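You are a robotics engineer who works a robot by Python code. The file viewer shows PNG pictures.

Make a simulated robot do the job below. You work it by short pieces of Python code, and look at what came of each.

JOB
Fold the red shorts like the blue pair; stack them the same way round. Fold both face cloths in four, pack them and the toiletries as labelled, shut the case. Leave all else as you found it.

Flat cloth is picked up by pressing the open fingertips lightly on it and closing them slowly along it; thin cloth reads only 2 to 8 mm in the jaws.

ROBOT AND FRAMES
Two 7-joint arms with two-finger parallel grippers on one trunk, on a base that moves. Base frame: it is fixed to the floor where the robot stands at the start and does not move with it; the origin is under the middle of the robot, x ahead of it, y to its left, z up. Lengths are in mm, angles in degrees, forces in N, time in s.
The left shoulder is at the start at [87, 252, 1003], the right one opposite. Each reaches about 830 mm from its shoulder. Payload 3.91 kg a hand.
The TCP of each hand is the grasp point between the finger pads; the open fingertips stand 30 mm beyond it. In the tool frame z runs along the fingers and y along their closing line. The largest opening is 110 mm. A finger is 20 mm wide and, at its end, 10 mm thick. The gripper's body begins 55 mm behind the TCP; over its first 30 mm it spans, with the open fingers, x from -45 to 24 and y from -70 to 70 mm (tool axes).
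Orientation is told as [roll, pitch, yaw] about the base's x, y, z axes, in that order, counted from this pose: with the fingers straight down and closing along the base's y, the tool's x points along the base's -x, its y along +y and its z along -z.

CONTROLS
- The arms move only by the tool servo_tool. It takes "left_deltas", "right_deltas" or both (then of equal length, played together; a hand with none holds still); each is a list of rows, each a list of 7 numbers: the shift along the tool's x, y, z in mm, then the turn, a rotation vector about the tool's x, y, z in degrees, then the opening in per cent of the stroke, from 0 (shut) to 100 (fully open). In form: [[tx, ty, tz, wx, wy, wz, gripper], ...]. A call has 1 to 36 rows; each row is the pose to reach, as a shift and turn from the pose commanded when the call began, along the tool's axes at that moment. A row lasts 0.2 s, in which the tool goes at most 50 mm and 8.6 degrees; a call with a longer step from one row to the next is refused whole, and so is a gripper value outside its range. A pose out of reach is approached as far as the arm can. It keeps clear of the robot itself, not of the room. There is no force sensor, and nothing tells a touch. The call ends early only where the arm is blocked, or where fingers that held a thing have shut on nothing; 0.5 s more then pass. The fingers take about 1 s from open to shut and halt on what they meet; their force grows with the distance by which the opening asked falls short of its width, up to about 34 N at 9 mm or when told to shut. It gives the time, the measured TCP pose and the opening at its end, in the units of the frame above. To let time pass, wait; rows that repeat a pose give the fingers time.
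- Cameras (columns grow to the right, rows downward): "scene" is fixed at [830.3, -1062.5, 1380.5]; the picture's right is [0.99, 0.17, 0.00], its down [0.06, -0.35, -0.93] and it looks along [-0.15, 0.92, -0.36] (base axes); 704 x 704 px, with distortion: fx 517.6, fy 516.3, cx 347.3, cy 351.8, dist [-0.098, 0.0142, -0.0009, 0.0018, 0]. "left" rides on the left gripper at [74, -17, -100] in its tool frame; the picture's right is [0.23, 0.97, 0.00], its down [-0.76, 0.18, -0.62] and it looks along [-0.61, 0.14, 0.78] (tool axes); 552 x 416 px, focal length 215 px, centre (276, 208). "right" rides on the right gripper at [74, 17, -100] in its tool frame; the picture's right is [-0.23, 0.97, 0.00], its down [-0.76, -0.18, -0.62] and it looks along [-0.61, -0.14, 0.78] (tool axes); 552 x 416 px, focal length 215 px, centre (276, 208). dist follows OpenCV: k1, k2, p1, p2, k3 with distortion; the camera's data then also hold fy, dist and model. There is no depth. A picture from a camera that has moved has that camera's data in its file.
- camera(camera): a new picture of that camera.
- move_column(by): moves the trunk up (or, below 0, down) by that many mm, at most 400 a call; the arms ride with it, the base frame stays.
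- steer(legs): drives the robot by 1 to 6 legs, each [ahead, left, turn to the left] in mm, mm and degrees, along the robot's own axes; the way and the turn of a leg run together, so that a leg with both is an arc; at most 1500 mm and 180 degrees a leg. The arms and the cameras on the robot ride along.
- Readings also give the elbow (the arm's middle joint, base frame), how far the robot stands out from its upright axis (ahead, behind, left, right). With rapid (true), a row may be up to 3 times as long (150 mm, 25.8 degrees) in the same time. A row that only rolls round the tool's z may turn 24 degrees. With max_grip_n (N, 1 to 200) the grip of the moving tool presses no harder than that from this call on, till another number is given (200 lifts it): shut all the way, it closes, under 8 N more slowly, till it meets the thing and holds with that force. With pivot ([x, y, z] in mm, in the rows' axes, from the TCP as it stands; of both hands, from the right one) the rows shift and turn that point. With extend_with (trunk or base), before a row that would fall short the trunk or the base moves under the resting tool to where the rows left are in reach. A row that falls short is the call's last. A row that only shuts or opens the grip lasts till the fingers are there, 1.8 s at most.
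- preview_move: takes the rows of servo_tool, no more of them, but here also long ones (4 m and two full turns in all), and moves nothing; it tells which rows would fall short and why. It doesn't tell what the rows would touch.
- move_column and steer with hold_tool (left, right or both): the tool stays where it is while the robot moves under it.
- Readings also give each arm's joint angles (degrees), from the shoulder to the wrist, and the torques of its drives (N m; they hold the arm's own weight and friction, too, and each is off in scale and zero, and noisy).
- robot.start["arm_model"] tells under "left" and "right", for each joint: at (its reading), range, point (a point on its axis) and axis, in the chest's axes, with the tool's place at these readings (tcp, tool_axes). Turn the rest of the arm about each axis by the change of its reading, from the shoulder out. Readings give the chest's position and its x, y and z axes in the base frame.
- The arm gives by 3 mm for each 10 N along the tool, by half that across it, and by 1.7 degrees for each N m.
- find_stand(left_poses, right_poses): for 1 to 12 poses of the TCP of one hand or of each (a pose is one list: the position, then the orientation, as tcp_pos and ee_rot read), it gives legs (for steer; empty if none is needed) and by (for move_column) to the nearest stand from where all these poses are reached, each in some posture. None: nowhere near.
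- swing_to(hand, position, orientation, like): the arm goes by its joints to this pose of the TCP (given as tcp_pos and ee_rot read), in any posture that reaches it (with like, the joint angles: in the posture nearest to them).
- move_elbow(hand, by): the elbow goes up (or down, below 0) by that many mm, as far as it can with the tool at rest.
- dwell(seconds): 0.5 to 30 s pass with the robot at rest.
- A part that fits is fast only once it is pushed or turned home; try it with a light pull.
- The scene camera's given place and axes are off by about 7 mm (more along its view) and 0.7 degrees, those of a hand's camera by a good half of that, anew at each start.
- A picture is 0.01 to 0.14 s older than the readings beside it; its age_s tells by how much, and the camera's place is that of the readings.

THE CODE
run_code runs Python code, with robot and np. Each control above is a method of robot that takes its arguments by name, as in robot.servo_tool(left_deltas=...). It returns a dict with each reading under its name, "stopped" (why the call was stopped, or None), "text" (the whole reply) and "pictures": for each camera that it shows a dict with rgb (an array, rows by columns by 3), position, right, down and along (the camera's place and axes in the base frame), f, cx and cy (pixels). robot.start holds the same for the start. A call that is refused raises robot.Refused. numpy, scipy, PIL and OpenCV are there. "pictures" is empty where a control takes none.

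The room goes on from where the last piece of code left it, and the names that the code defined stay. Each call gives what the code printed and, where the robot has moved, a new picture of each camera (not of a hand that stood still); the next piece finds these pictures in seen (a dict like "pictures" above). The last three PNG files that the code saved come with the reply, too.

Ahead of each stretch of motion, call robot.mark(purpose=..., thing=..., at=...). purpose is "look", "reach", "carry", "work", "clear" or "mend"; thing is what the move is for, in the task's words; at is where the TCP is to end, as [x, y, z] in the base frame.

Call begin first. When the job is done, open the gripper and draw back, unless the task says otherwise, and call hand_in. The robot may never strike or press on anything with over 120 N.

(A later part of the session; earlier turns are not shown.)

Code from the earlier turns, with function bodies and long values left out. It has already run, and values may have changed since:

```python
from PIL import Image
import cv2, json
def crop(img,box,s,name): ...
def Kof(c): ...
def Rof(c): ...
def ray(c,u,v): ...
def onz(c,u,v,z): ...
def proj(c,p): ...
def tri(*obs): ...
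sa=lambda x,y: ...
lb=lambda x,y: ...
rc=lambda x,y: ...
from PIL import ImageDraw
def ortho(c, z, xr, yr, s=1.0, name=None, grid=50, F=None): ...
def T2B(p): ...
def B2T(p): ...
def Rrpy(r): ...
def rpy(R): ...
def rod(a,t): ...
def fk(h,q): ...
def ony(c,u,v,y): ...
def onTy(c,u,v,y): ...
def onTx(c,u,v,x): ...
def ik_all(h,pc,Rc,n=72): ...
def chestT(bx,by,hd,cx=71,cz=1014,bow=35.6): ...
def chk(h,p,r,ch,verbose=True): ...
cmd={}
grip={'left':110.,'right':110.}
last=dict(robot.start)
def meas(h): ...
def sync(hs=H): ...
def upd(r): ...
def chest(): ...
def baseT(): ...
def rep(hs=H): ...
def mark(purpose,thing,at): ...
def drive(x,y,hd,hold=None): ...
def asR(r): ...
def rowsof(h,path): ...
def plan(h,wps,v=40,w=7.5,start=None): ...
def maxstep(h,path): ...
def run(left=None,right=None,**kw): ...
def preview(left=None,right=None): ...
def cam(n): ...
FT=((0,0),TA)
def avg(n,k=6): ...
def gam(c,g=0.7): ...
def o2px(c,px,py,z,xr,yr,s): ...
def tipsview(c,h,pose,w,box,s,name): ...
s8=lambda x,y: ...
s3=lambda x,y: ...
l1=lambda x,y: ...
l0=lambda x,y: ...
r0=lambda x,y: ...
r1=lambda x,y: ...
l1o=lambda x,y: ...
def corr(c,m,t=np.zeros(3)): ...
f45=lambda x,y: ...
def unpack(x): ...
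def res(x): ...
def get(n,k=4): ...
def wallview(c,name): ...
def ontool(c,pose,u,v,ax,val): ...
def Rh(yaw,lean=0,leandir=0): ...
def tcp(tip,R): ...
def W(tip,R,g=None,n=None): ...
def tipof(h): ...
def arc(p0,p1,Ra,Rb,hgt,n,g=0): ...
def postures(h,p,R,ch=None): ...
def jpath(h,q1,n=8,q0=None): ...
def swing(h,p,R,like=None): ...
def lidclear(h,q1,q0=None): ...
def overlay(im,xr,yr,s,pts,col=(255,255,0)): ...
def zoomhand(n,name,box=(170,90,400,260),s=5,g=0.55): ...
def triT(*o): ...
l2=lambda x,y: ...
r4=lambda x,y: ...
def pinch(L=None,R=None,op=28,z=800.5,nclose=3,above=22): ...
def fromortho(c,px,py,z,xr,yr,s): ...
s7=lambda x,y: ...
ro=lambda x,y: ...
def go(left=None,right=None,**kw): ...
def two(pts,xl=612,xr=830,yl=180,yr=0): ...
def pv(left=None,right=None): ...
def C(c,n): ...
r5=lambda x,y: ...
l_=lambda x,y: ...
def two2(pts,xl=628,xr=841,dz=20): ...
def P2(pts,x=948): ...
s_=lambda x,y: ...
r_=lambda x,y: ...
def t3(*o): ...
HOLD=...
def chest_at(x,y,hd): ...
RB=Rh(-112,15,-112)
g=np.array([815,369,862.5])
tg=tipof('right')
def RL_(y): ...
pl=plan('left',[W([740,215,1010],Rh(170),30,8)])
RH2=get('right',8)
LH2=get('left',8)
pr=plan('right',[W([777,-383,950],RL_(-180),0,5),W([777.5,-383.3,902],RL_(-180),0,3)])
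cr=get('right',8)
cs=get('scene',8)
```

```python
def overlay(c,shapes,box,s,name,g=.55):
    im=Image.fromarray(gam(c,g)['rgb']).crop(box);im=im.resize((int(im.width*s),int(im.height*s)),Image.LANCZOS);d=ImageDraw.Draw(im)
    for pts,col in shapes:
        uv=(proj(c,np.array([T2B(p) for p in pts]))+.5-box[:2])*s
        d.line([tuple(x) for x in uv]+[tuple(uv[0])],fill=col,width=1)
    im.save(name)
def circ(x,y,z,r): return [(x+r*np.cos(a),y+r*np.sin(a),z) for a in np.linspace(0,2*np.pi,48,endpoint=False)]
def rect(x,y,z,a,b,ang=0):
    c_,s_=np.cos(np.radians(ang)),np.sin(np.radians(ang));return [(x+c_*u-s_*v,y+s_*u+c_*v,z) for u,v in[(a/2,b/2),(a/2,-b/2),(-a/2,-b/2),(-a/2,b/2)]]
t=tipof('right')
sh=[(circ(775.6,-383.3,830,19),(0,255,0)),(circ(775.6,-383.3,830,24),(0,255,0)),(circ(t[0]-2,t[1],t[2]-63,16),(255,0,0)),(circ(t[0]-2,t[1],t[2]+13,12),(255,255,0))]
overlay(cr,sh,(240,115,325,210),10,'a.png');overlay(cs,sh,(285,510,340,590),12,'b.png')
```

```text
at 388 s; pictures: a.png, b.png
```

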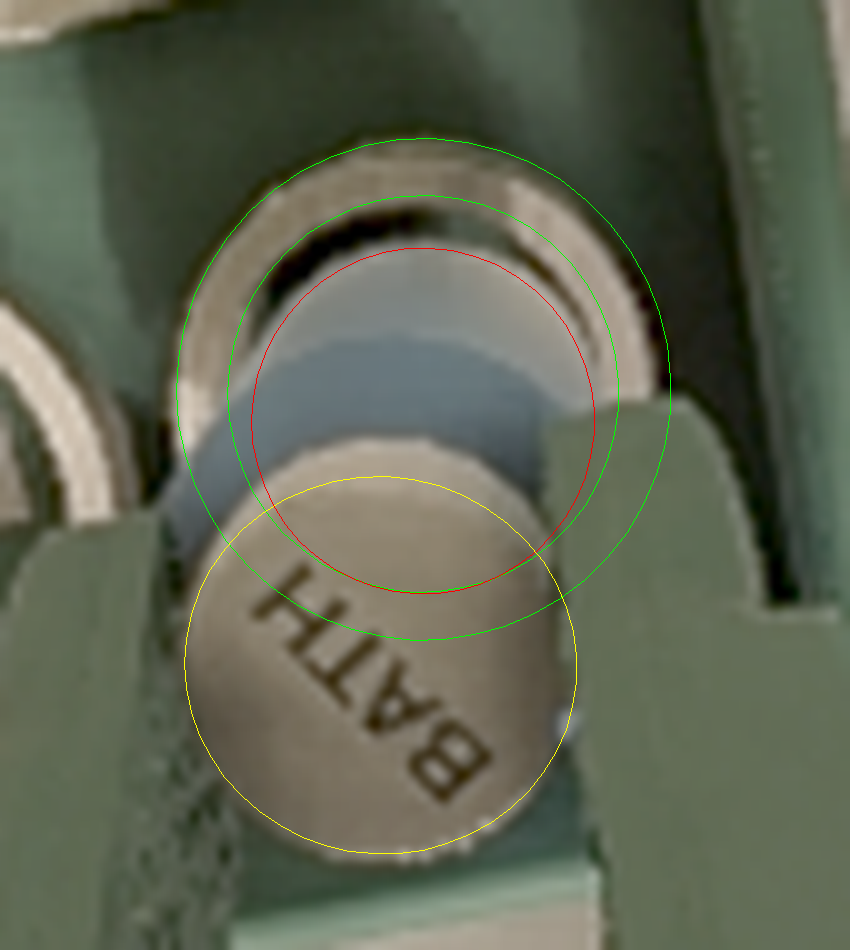

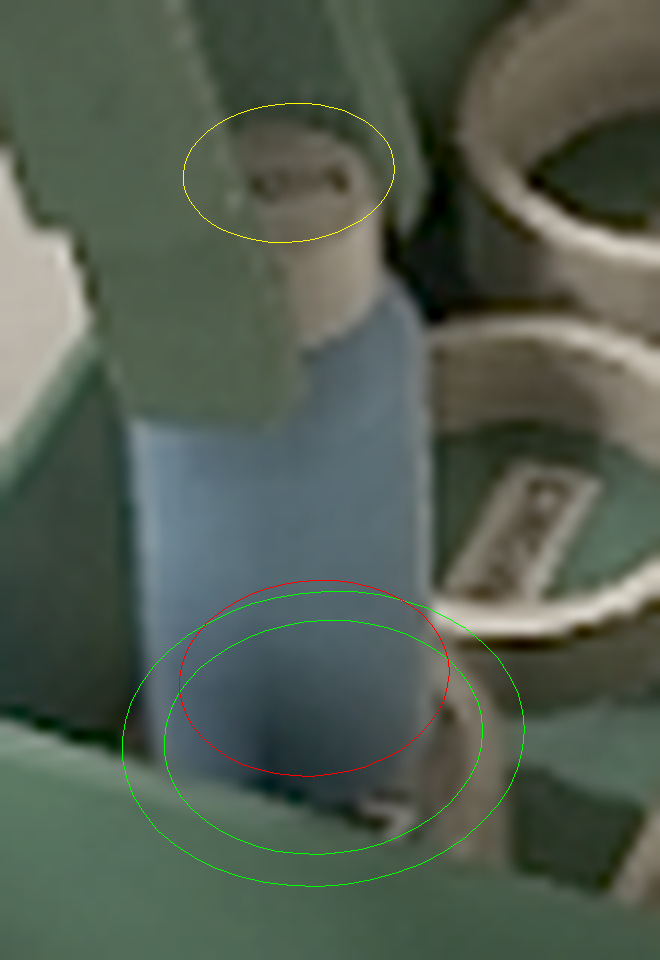

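```python
go(None,plan('right',[W([777.5,-382.6,885],RL_(-180),0,2),W([777.5,-382.6,867],RL_(-180),0,2)]),max_grip_n=12);rep(['right'])
cr=get('right',6);cs=get('scene',6)
crop(gam(cr,.55)['rgb'],(220,80,350,210),7.5,'b.png');crop(gam(cs,.6)['rgb'],(270,500,360,600),9,'c.png')
# the other items, from the views taken on the way
ortho(gam(LH2,.6),830,(580,700),(-70,50),7,'a.png',F=FT,grid=10)
```

```text
right T [ 769.1 -382.4  900.5] [   0.3   15.2 -179.9] w 23.2 err [-0.6  0.2  4.5] elbow [ 492. -582. 1141.] q [ 125.   66. -107.  103. -101.   69.   50.]
base [172.4 -88.3  10.8] t 389.9
at 390 s; pictures: scene, right, b.png, c.png, a.png
```

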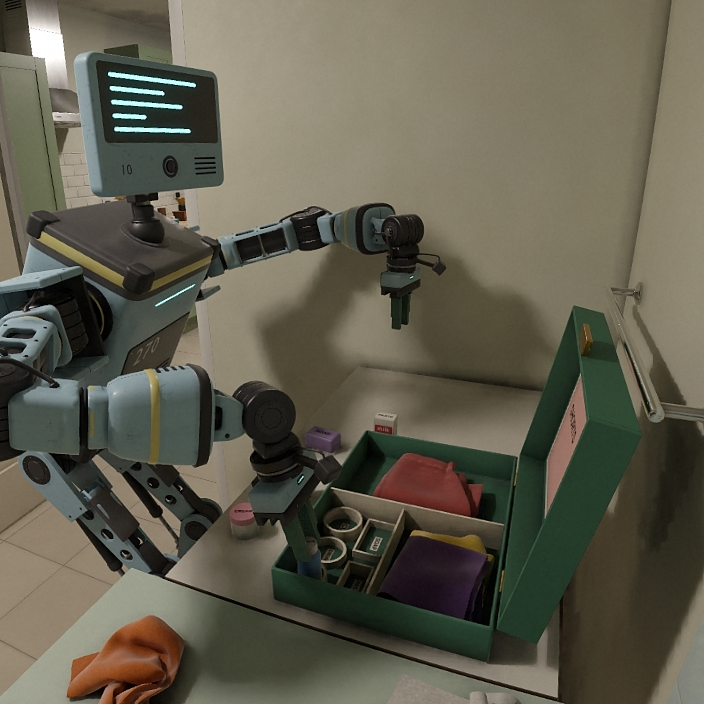

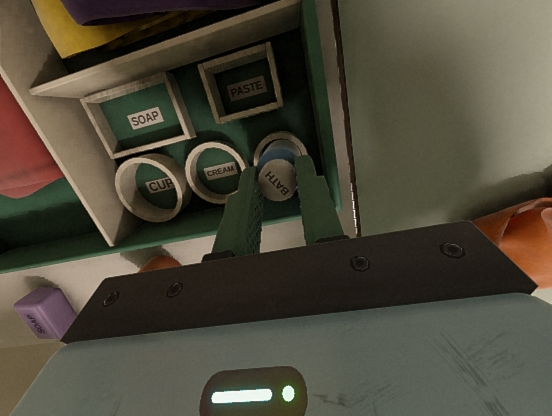

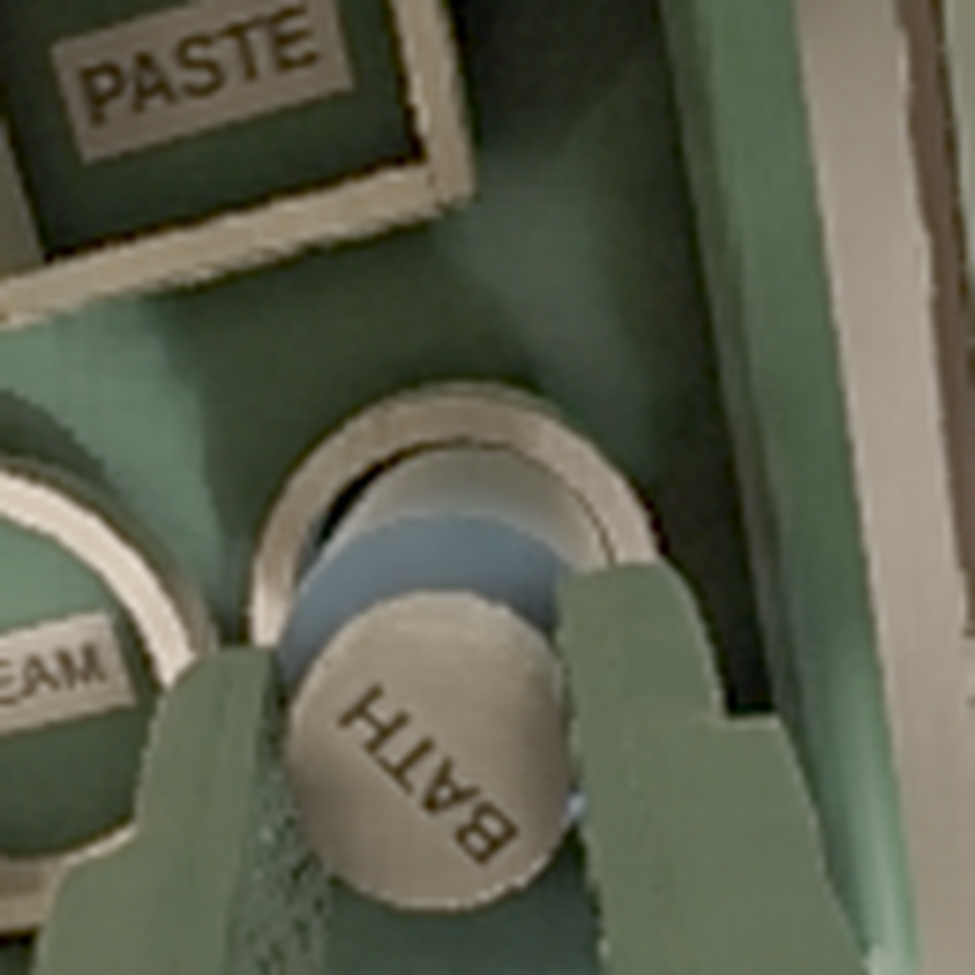

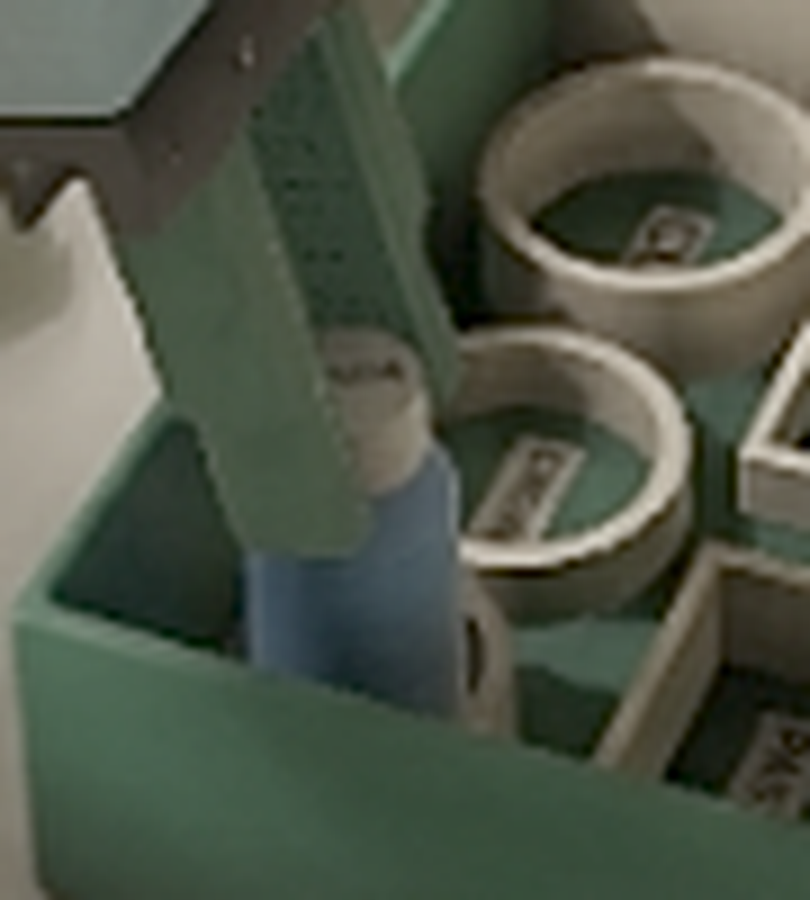

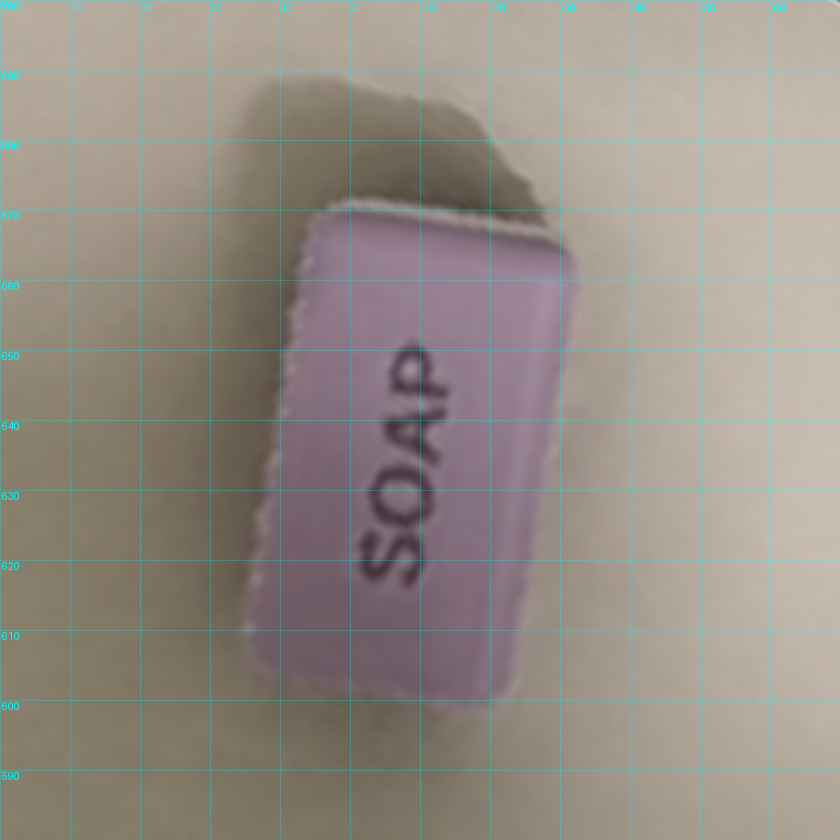

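```python
import inspect
print(HOLD)
print(tipof('right'), tipof('left'))
```

```text
{'soap': (837.7, -269.7, 820), 'paste': (838.2, -366.7, 827), 'cup': (775.5, -254.5, 828), 'cream': (776.3, -321, 821), 'bath': (775.6, -383.3, 830)}
[ 777.  -382.5  871.5] [ 739.1  215.1 1010.3]
at 390 s; pictures: none, as the robot has not moved
```

```python
sc=get('scene',6); rc=get('right',4); lc=get('left',4)
Image.fromarray(sc['rgb']).save('a.png')
crop(gam(rc,.6)['rgb'],(0,0,552,416),2,'b.png')
crop(gam(lc,.6)['rgb'],(0,0,552,416),2,'c.png')
rep()
print(cmd['right'][0],grip)
```

```text
left T [ 739.   215.2 1040.3] [  0.1   0.2 169.9] w 31.2 err [-1.   0.2  0.3] elbow [ 463.  350. 1206.] q [133.  27. -99.  69. -77.  93.  21.]
right T [ 769.1 -382.4  900.5] [   0.3   15.2 -179.9] w 23.2 err [-0.6  0.2  4.5] elbow [ 492. -582. 1141.] q [ 125.   66. -107.  103. -101.   69.   50.]
base [172.4 -88.3  10.8] t 389.9
[ 769.7 -382.6  896. ] {'left': np.float64(30.0), 'right': np.float64(0.0)}
at 390 s; pictures: a.png, b.png, c.png
```

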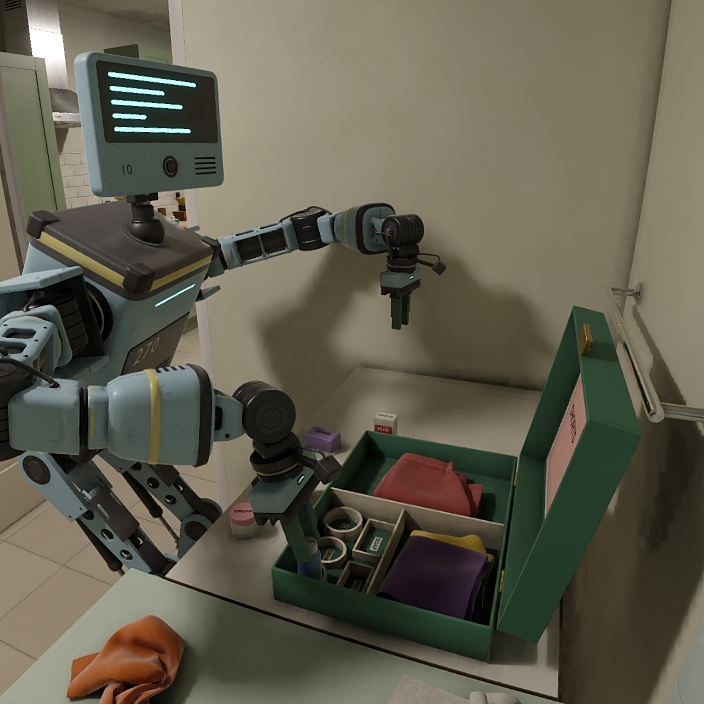

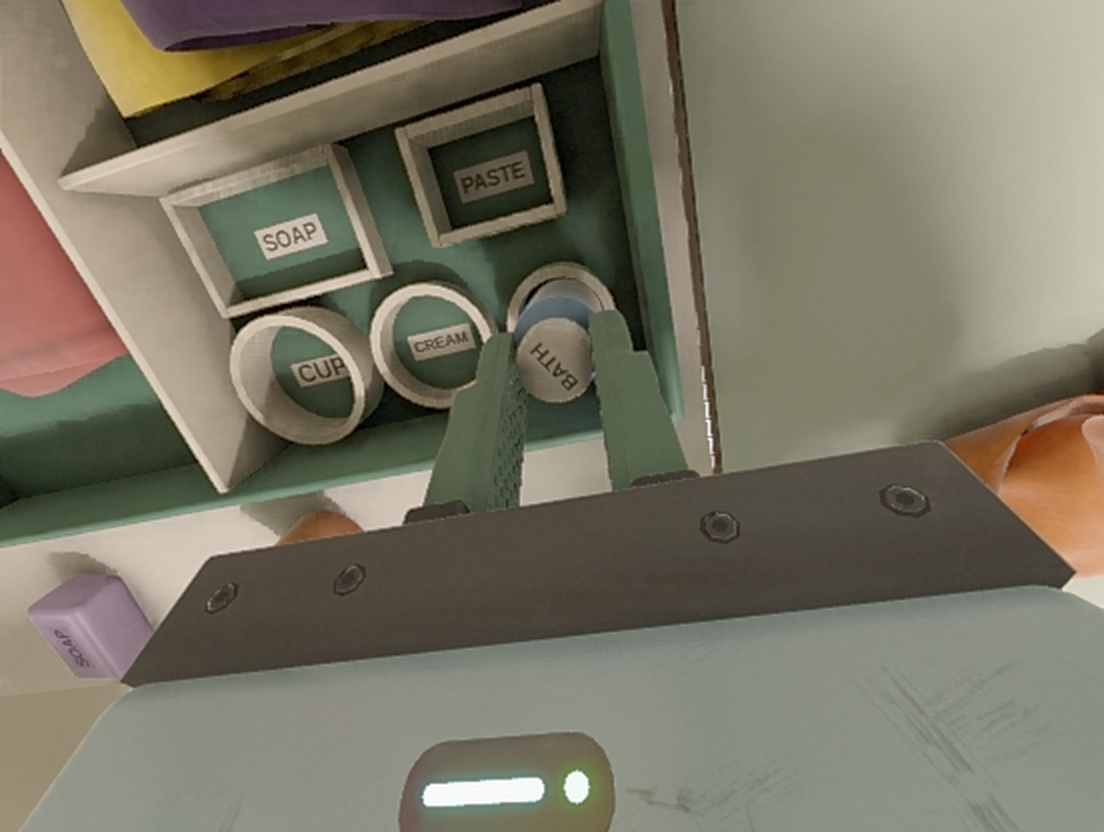

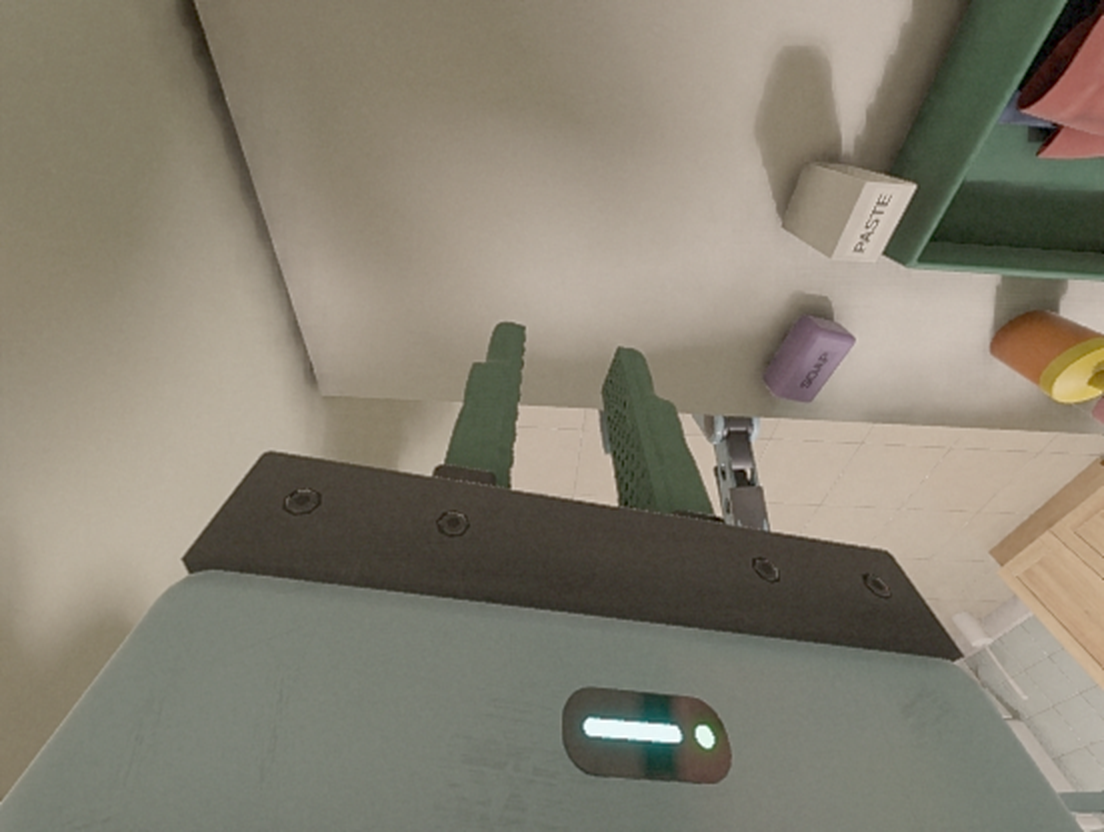

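```python
R=RL_(-180)
mark('clear','bath bottle',tcp((777,-382.5,915),R))
p=plan('right',[W((777.5,-382.6,870.5),R,0,1),W((777.5,-382.6,870.5),R,36,1),W((777.5,-382.6,870.5),R,36,1)])
go(None,p); print(last['right_width'])
mark('reach','cream jar',tcp((612,-309,868),R))
p=plan('right',[W((770,-382.5,903),R,36,2),W((720,-360,915),R,48,2),W((640,-316,895),R,62,3),W((612,-309,868),R,64,2)])
go(None,p); rep(['right'])
rc=get('right',4);sc=get('scene',4)
overlay(rc,[(circ(620,-309,839,22.5),'red'),(circ(620,-309,800,22.5),'cyan'),(circ(665,-205,866,25),'red')],(0,0,552,416),2,'a.png')
crop(sc['rgb'],(180,380,520,680),3,'b.png')
```

```text
36.4
right T [ 603.4 -309.2  897.4] [ -0.1  15.1 179.8] w 64.8 err [-0.8 -0.2  0.4] elbow [ 467. -601. 1134.] q [ 124.   72. -108.  140. -113.   78.   82.]
base [172.4 -88.3  10.8] t 393.2
at 393 s; pictures: scene, right, a.png, b.png
```

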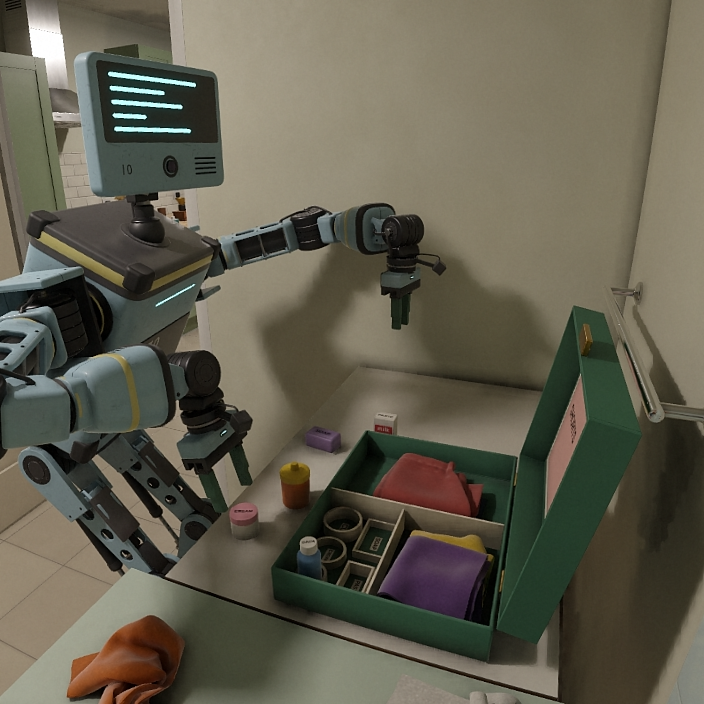

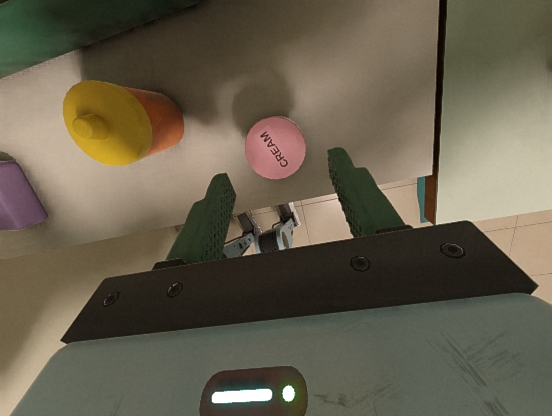

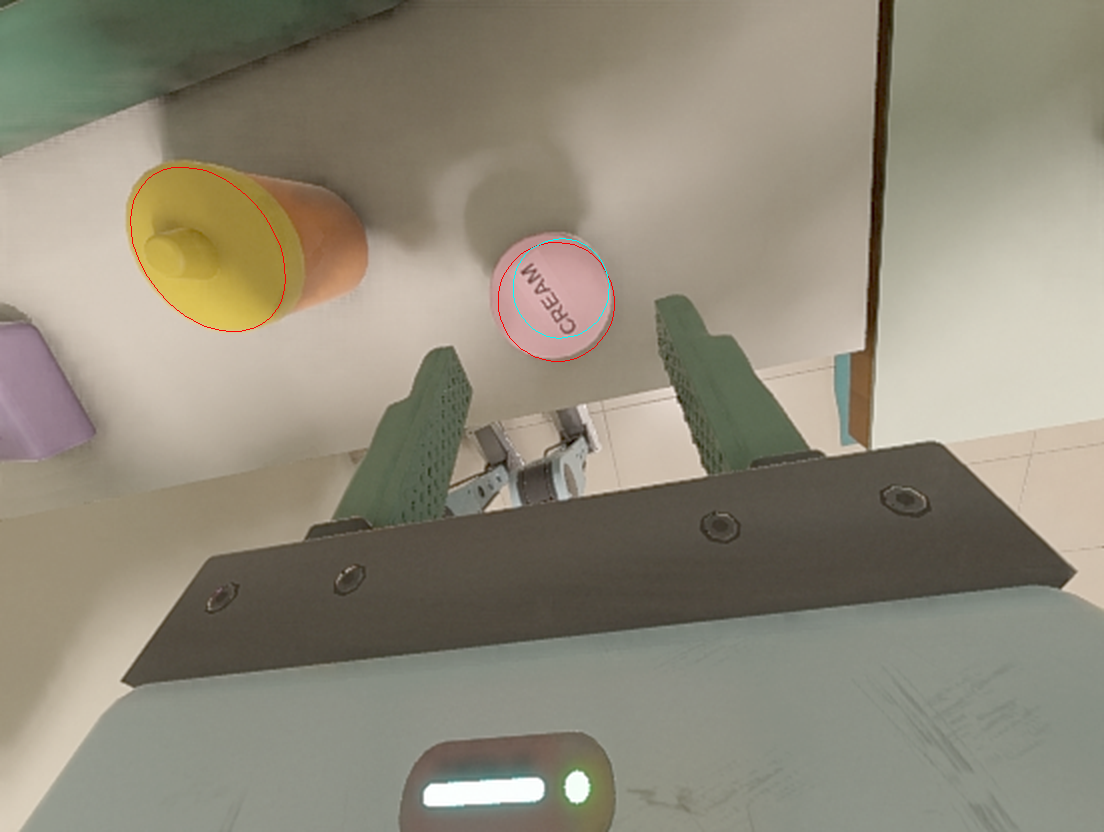

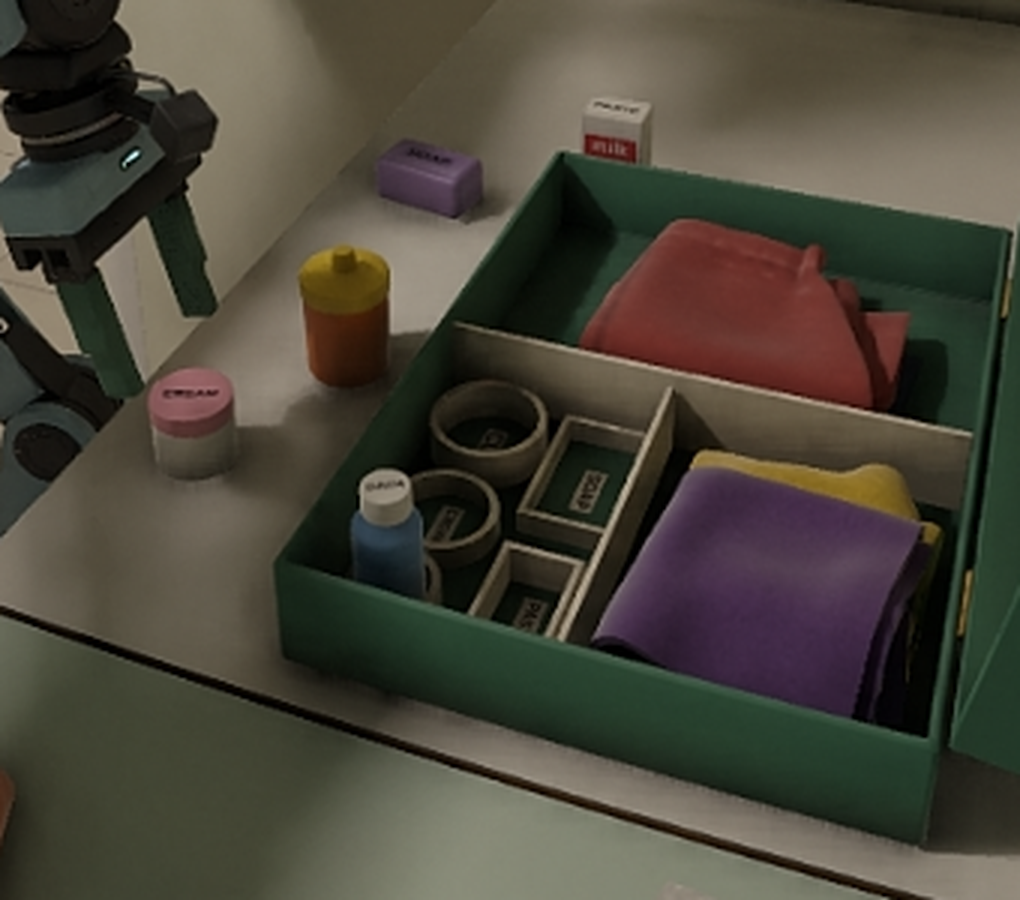

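```python
from scipy.optimize import least_squares
def maskfit(c,mask,z):
    cs,_=cv2.findContours(cv2.resize(mask.astype('u1')*255,None,fx=4,fy=4,interpolation=cv2.INTER_LINEAR).__gt__(127).astype('u1'),cv2.RETR_EXTERNAL,cv2.CHAIN_APPROX_NONE)
    k=max(cs,key=len)[:,0,:].astype(float);k=(k+.5)/4-.5
    P=np.array([B2T(onz(c,u,v,z)) for u,v in k[::4]])[:,:2]
    f=lambda x:np.linalg.norm(P-x[:2],axis=1)-x[2]
    r=least_squares(f,[*P.mean(0),22]);return r.x,np.std(r.fun),P
im=rc['rgb'].astype(int)
m=(im[...,0]-im[...,1]>38)&(im[...,2]>=im[...,1]-8);m[:,:235]=0;m[:,320:]=0;m[:100]=0;m[200:]=0
for z in (835,839): print(z,maskfit(rc,m,z)[:2])
CR=rc
print(B2T(rc['position']))
```

```text
835 (array([ 622. , -306.8,   23.6]), np.float64(0.2338413748482256))
839 (array([ 622.5, -307.2,   23.1]), np.float64(0.22842457615848727))
[ 645.7 -325.2 1007.7]
at 393 s; pictures: none, as the robot has not moved
```

```python
R=RL_(-180)
g=(625,-307,823.5)
mark('reach','cream jar',tcp(g,R))
p=plan('right',[W((622,-307,838),R,62,2),W(g,R,60,2)])
go(None,p)
go(None,plan('right',[W(g,R,0,1)]),max_grip_n=12); rep(['right'])
rc=get('right',4)
overlay(rc,[(circ(622.3,-307,839,23),'red')],(176,90,376,240),5,'a.png')
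```

```text
right T [ 616.3 -307.1  852.7] [ -0.1  15.  179.8] w 44.4 err [-0.9 -0.1  0.2] elbow [ 481. -590. 1124.] q [ 119.   69. -113.  135. -120.   72.   83.]
base [172.4 -88.3  10.8] t 396.4
at 396 s; pictures: scene, right, a.png
```

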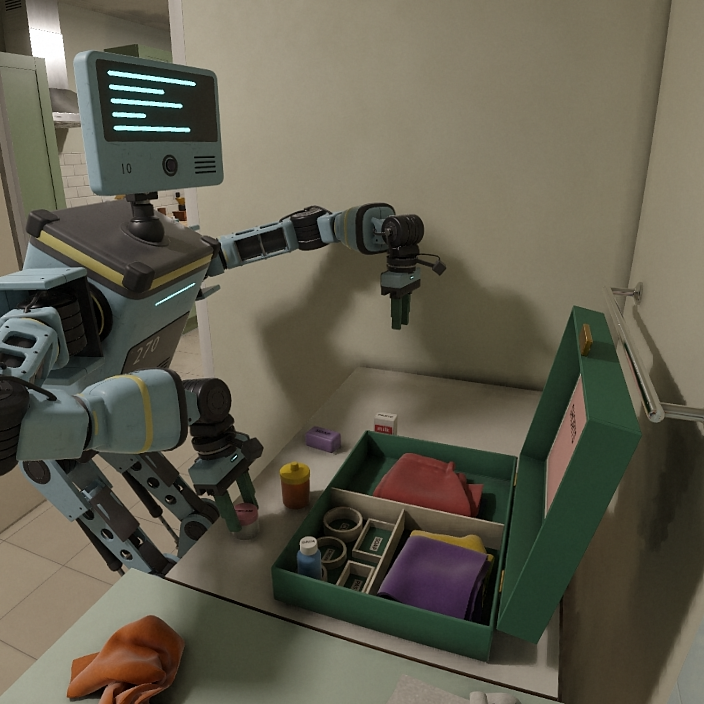

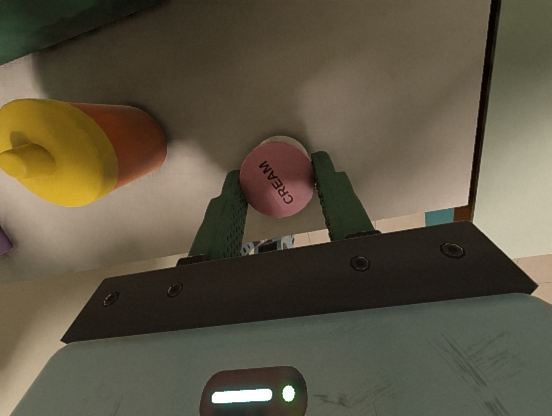

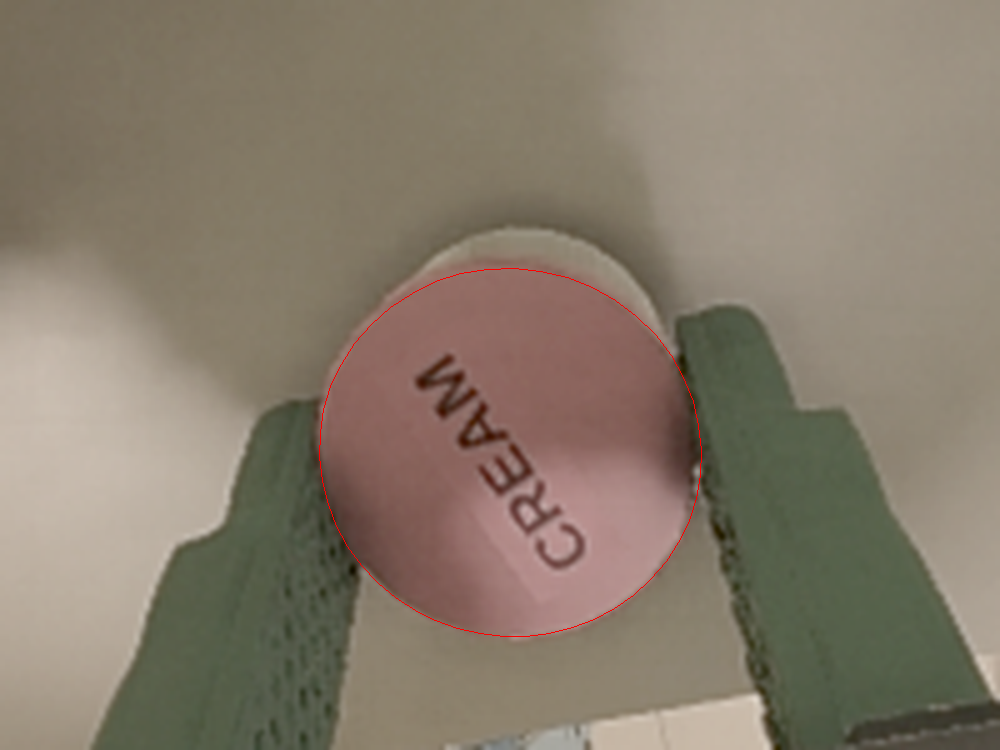

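```python
R=RL_(-180)
mark('carry','cream jar',tcp((778.4,-320.5,831),R))
p=plan('right',[W((630,-307,860),R,0,2),W((680,-311,900),R,0,2),W((760,-319,902),R,0,3),W((778.4,-320.5,882),R,0,2),W((778.4,-320.5,856),R,0,2)])
go(None,p); rep(['right'])
rc=get('right',4);sc=get('scene',4)
t=tipof('right');print(t)
jx,jy=t[0]-1.8,t[1]
overlay(rc,[(circ(jx,jy,t[2]+15.5,23),'red'),(circ(jx,jy,t[2]-23.5,22),'yellow'),(circ(776.3,-321,821,24.5),'cyan'),(circ(776.3,-321,821,28),'cyan'),(circ(775.5,-254.5,828,28.5),'cyan'),(rect(837.7,-269.7,820,43.5,72),'cyan'),(rect(838.2,-366.7,827,34,48),'cyan')],(126,20,406,240),4,'a.png')
crop(sc['rgb'],(250,480,430,620),5,'b.png')
```

```text
right T [ 770.4 -320.2  885.1] [ -0.1  14.8 179.8] w 44.4 err [-0.2  0.3  0.1] elbow [ 527. -548. 1139.] q [ 123.   58. -107.  103. -103.   69.   59.]
base [172.4 -88.3  10.8] t 399.1
[ 778.1 -320.1  856.1]
at 399 s; pictures: scene, right, a.png, b.png
```

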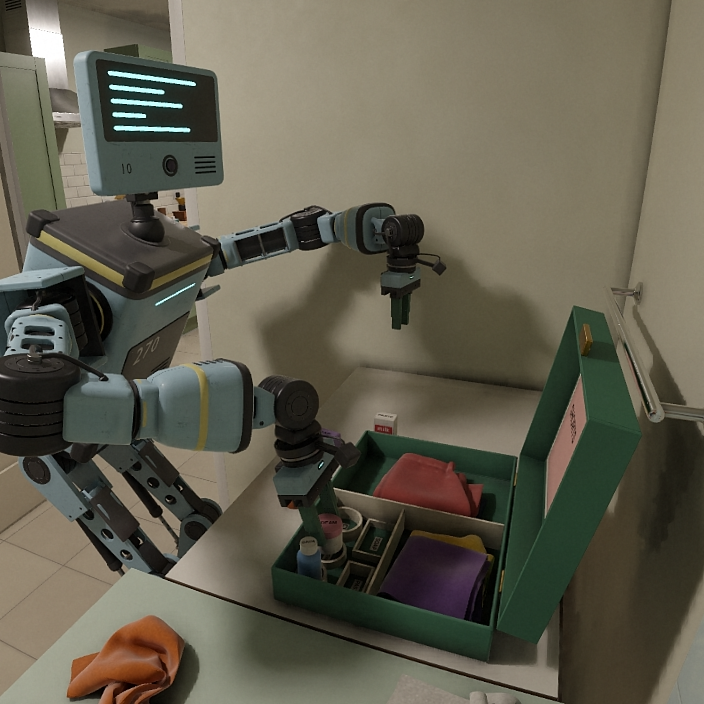

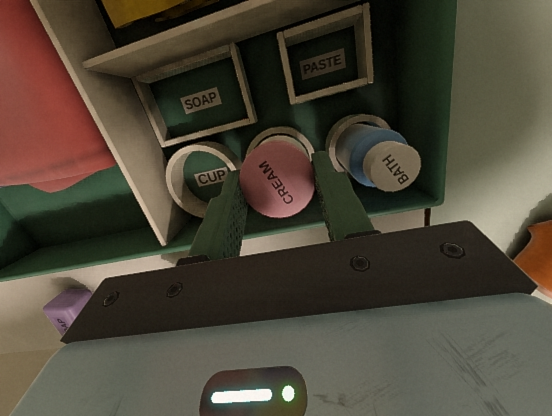

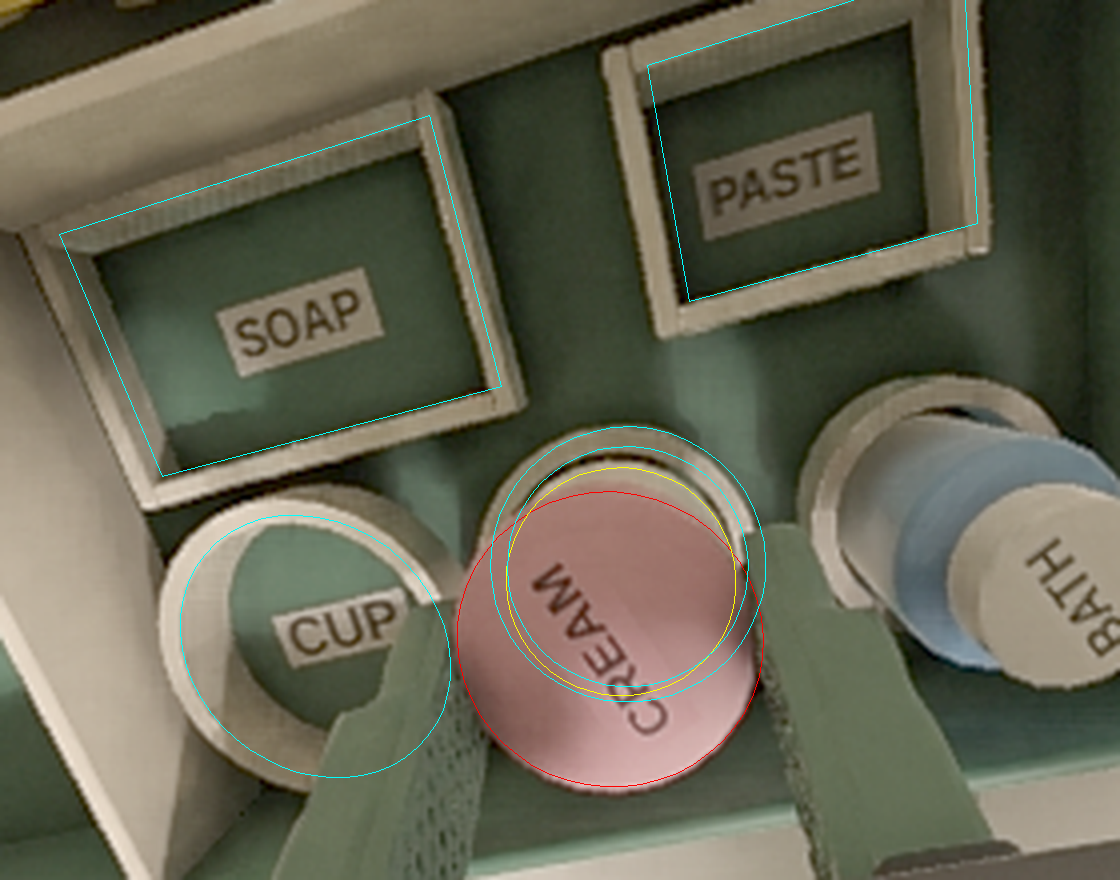

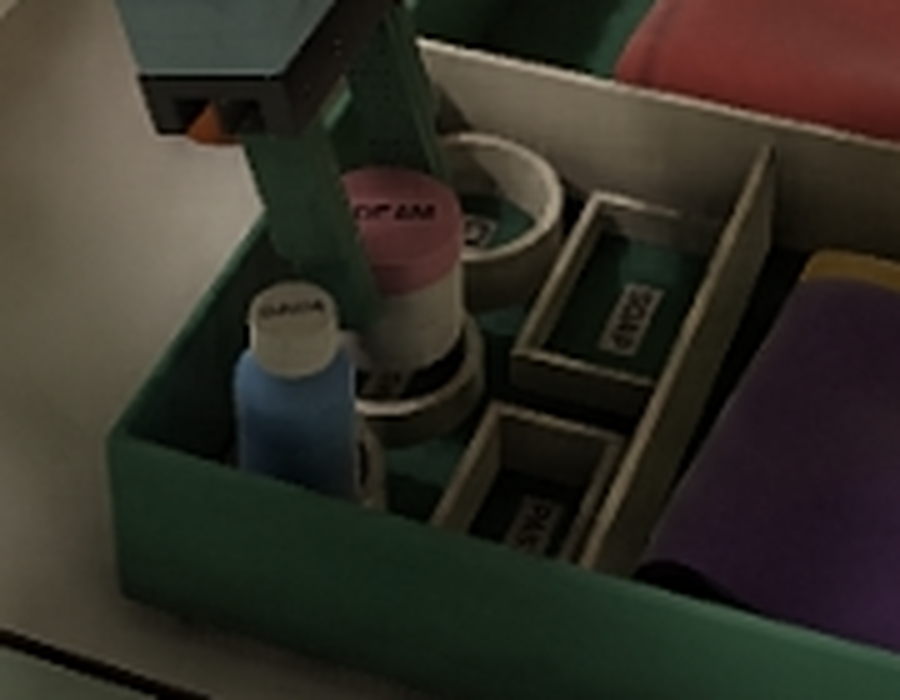

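```python
R=RL_(-180)
go(None,plan('right',[W((778.8,-320.5,843),R,0,2),W((778.8,-320.5,831),R,0,3)])); rep(['right']);print(tipof('right'))
rc=get('right',4);sc=get('scene',4)
t=tipof('right')
jx,jy=t[0]-1.8,t[1]
overlay(rc,[(circ(jx,jy,t[2]+15.5,23),'red'),(circ(776.3,-321,821,28),'cyan')],(126,20,406,240),4,'a.png')
crop(sc['rgb'],(250,480,430,620),5,'b.png')
```

```text
right T [ 770.3 -320.9  860.9] [ -0.1  14.8 179.9] w 44.4 err [-0.7 -0.4  0.9] elbow [ 529. -547. 1129.] q [ 120.   58. -108.  102. -105.   66.   60.]
base [172.4 -88.3  10.8] t 400.5
[ 777.9 -320.9  831.9]
at 401 s; pictures: scene, right, a.png, b.png
```

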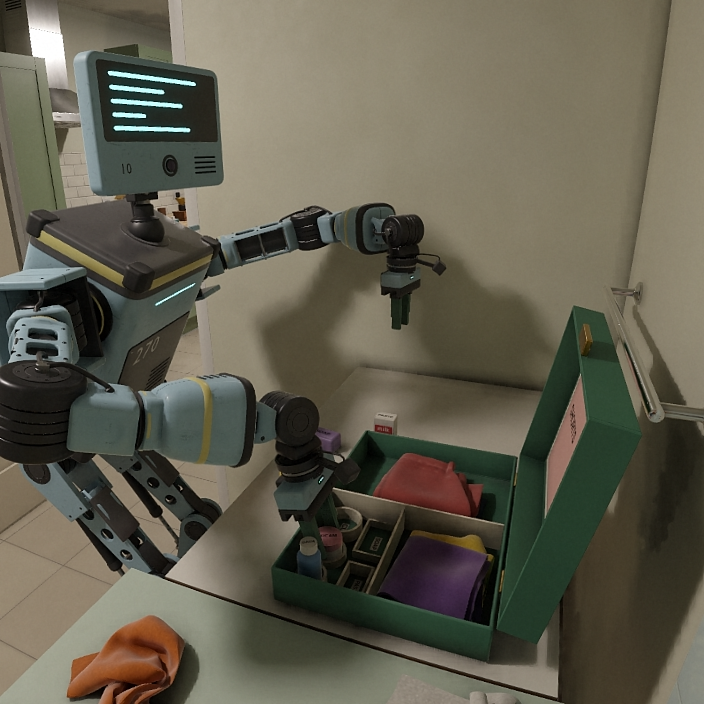

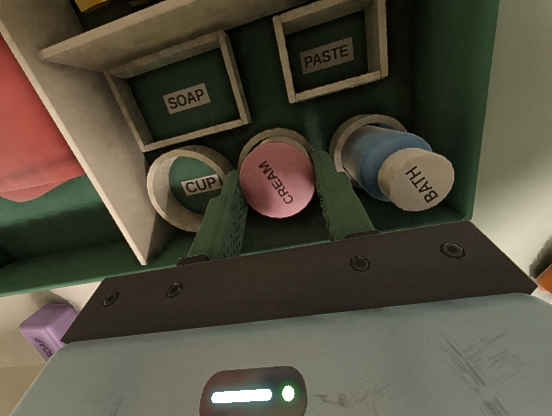

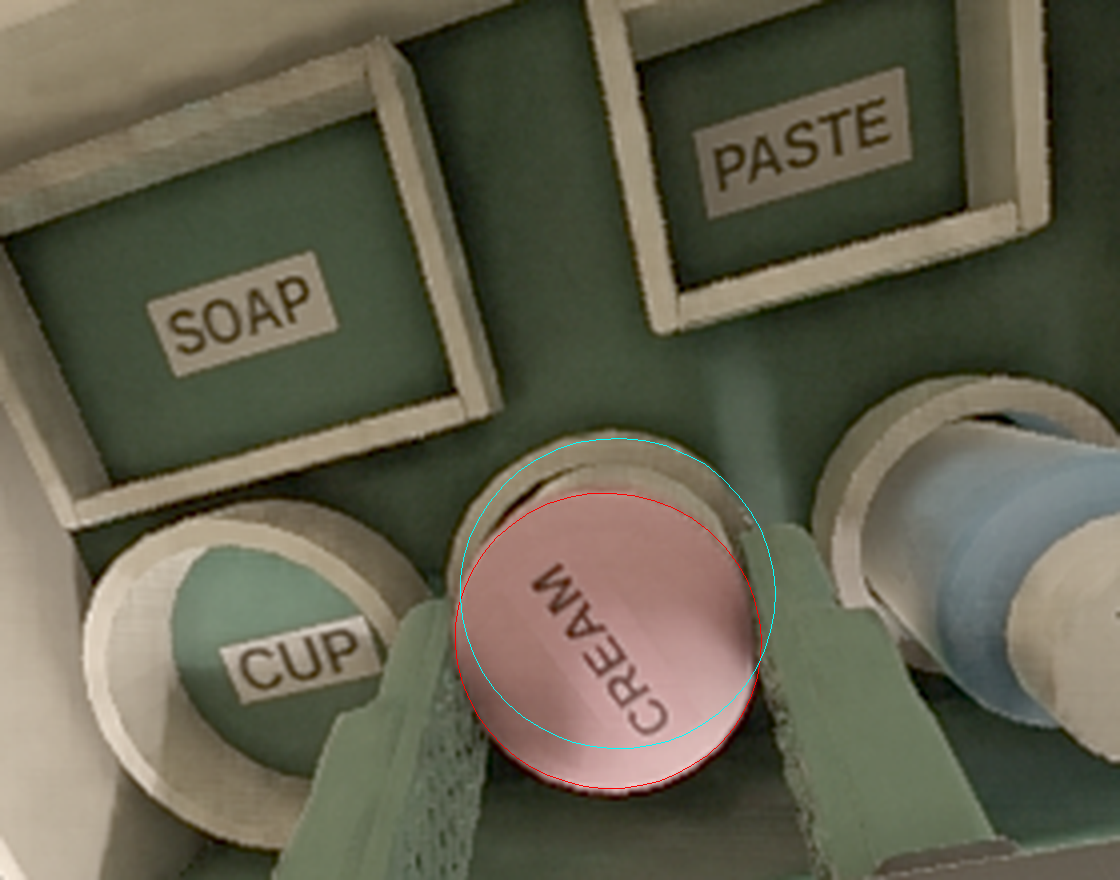

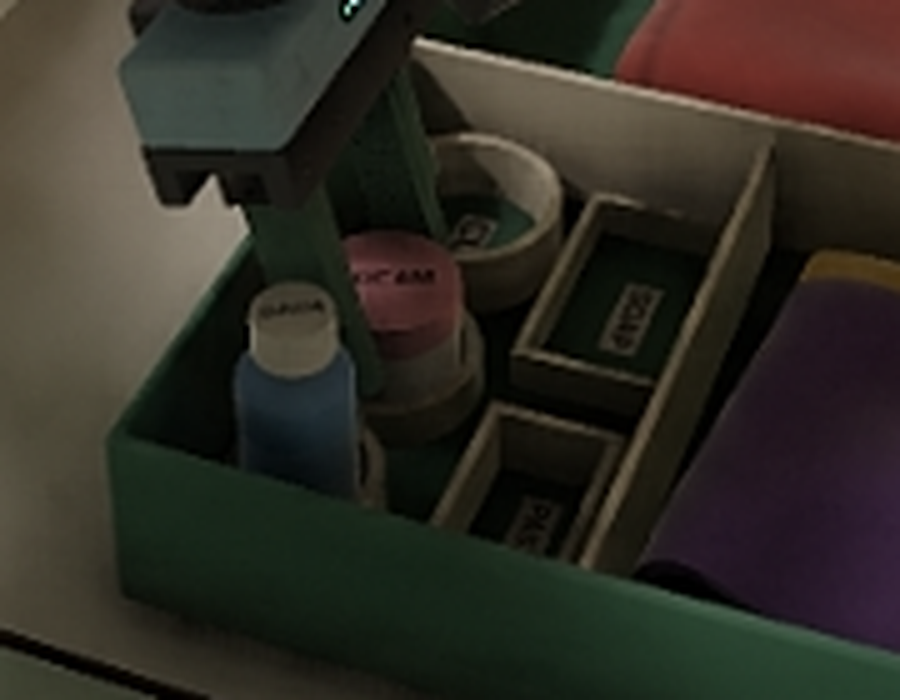

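```python
RH3=rc
L=lambda a,b:[a,b]
overlay(rc,[(L((741,-222,853),(1020,-222,853)),'red'),(L((741,-222,808),(1020,-222,808)),'yellow'),(L((741,-226,808),(1020,-226,808)),'blue'),(L((866,-222,853),(866,-416,853)),'red'),(L((866,-222,808),(866,-416,808)),'yellow'),(rect(837.7,-269.7,820,43.5,72),'cyan'),(rect(837.7,-269.7,808,43.5,72),'cyan'),(circ(775.5,-254.5,828,28.5),'cyan'),(circ(775.5,-254.5,808,28.5),'cyan')],(0,0,280,290),4,'a.png')
for yaw in (-99,-279):
  for ln in (0,10,15):
    R=Rh(yaw,ln,yaw)
    print(yaw,ln,chk('right',tcp((635,-10,818),R),R,chest()))
for yaw in (-180,-360):
  for ln in (0,10,15):
    R=Rh(yaw,ln,180)
    print(yaw,ln,chk('right',tcp((838,-270,826),R),R,chest()))
```

```text
-99 0 {'n': 16, 'best': array([ 117.,   13., -106.,   94.,  -91.,   74.,   11.]), 'mg': np.float64(36.0), 'E': array([ 615., -307., 1121.]), 'Ey': (np.float64(-317.0), np.float64(-209.0))}
-99 10 {'n': 20, 'best': array([ 116.,   20., -105.,  101.,  -97.,   66.,   13.]), 'mg': np.float64(42.0), 'E': array([ 615., -346., 1114.]), 'Ey': (np.float64(-355.0), np.float64(-240.0))}
-99 15 {'n': 23, 'best': array([ 115.,   23., -104.,  104., -100.,   61.,   13.]), 'mg': np.float64(40.0), 'E': array([ 612., -365., 1108.]), 'Ey': (np.float64(-374.0), np.float64(-256.0))}
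-279 0 {'n': 16, 'best': array([ 117.,   13., -106.,   94.,   89.,  -74.,   11.]), 'mg': np.float64(36.0), 'E': array([ 615., -307., 1121.]), 'Ey': (np.float64(-317.0), np.float64(-208.0))}
-279 10 {'n': 12, 'best': array([ 117.,    6., -107.,   86.,   93.,  -83.,    9.]), 'mg': np.float64(29.0), 'E': array([ 611., -267., 1122.]), 'Ey': (np.float64(-278.0), np.float64(-177.0))}
-279 15 {'n': 10, 'best': array([ 117.,    2., -107.,   81.,   95.,  -88.,    7.]), 'mg': np.float64(25.0), 'E': array([ 607., -247., 1120.]), 'Ey': (np.float64(-258.0), np.float64(-162.0))}
-180 0 {'n': 40, 'best': array([ 118.,   36., -107.,   68.,  -83.,   75.,   41.]), 'mg': np.float64(40.0), 'E': array([ 594., -442., 1124.]), 'Ey': (np.float64(-447.0), np.float64(-169.0))}
-180 10 {'n': 43, 'best': array([114.,  43., -99.,  80., -99.,  71.,  51.]), 'mg': np.float64(44.0), 'E': array([ 578., -475., 1108.]), 'Ey': (np.float64(-477.0), np.float64(-158.0))}
-180 15 {'n': 41, 'best': array([ 114.,   45., -101.,   86., -104.,   68.,   56.]), 'mg': np.float64(46.0), 'E': array([ 572., -486., 1111.]), 'Ey': (np.float64(-489.0), np.float64(-170.0))}
-360 0 {'n': 40, 'best': array([ 118.,   36., -107.,   68.,   97.,  -75.,   41.]), 'mg': np.float64(40.0), 'E': array([ 594., -442., 1124.]), 'Ey': (np.float64(-447.0), np.float64(-169.0))}
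-360 10 {'n': 45, 'best': array([114.,  43., -99.,  80.,  81., -71.,  51.]), 'mg': np.float64(44.0), 'E': array([ 578., -475., 1108.]), 'Ey': (np.float64(-477.0), np.float64(-158.0))}
-360 15 {'n': 43, 'best': array([ 114.,   45., -101.,   86., -104.,   68., -124.]), 'mg': np.float64(46.0), 'E': array([ 573., -486., 1111.]), 'Ey': (np.float64(-489.0), np.float64(-170.0))}
at 401 s; pictures: a.png
```

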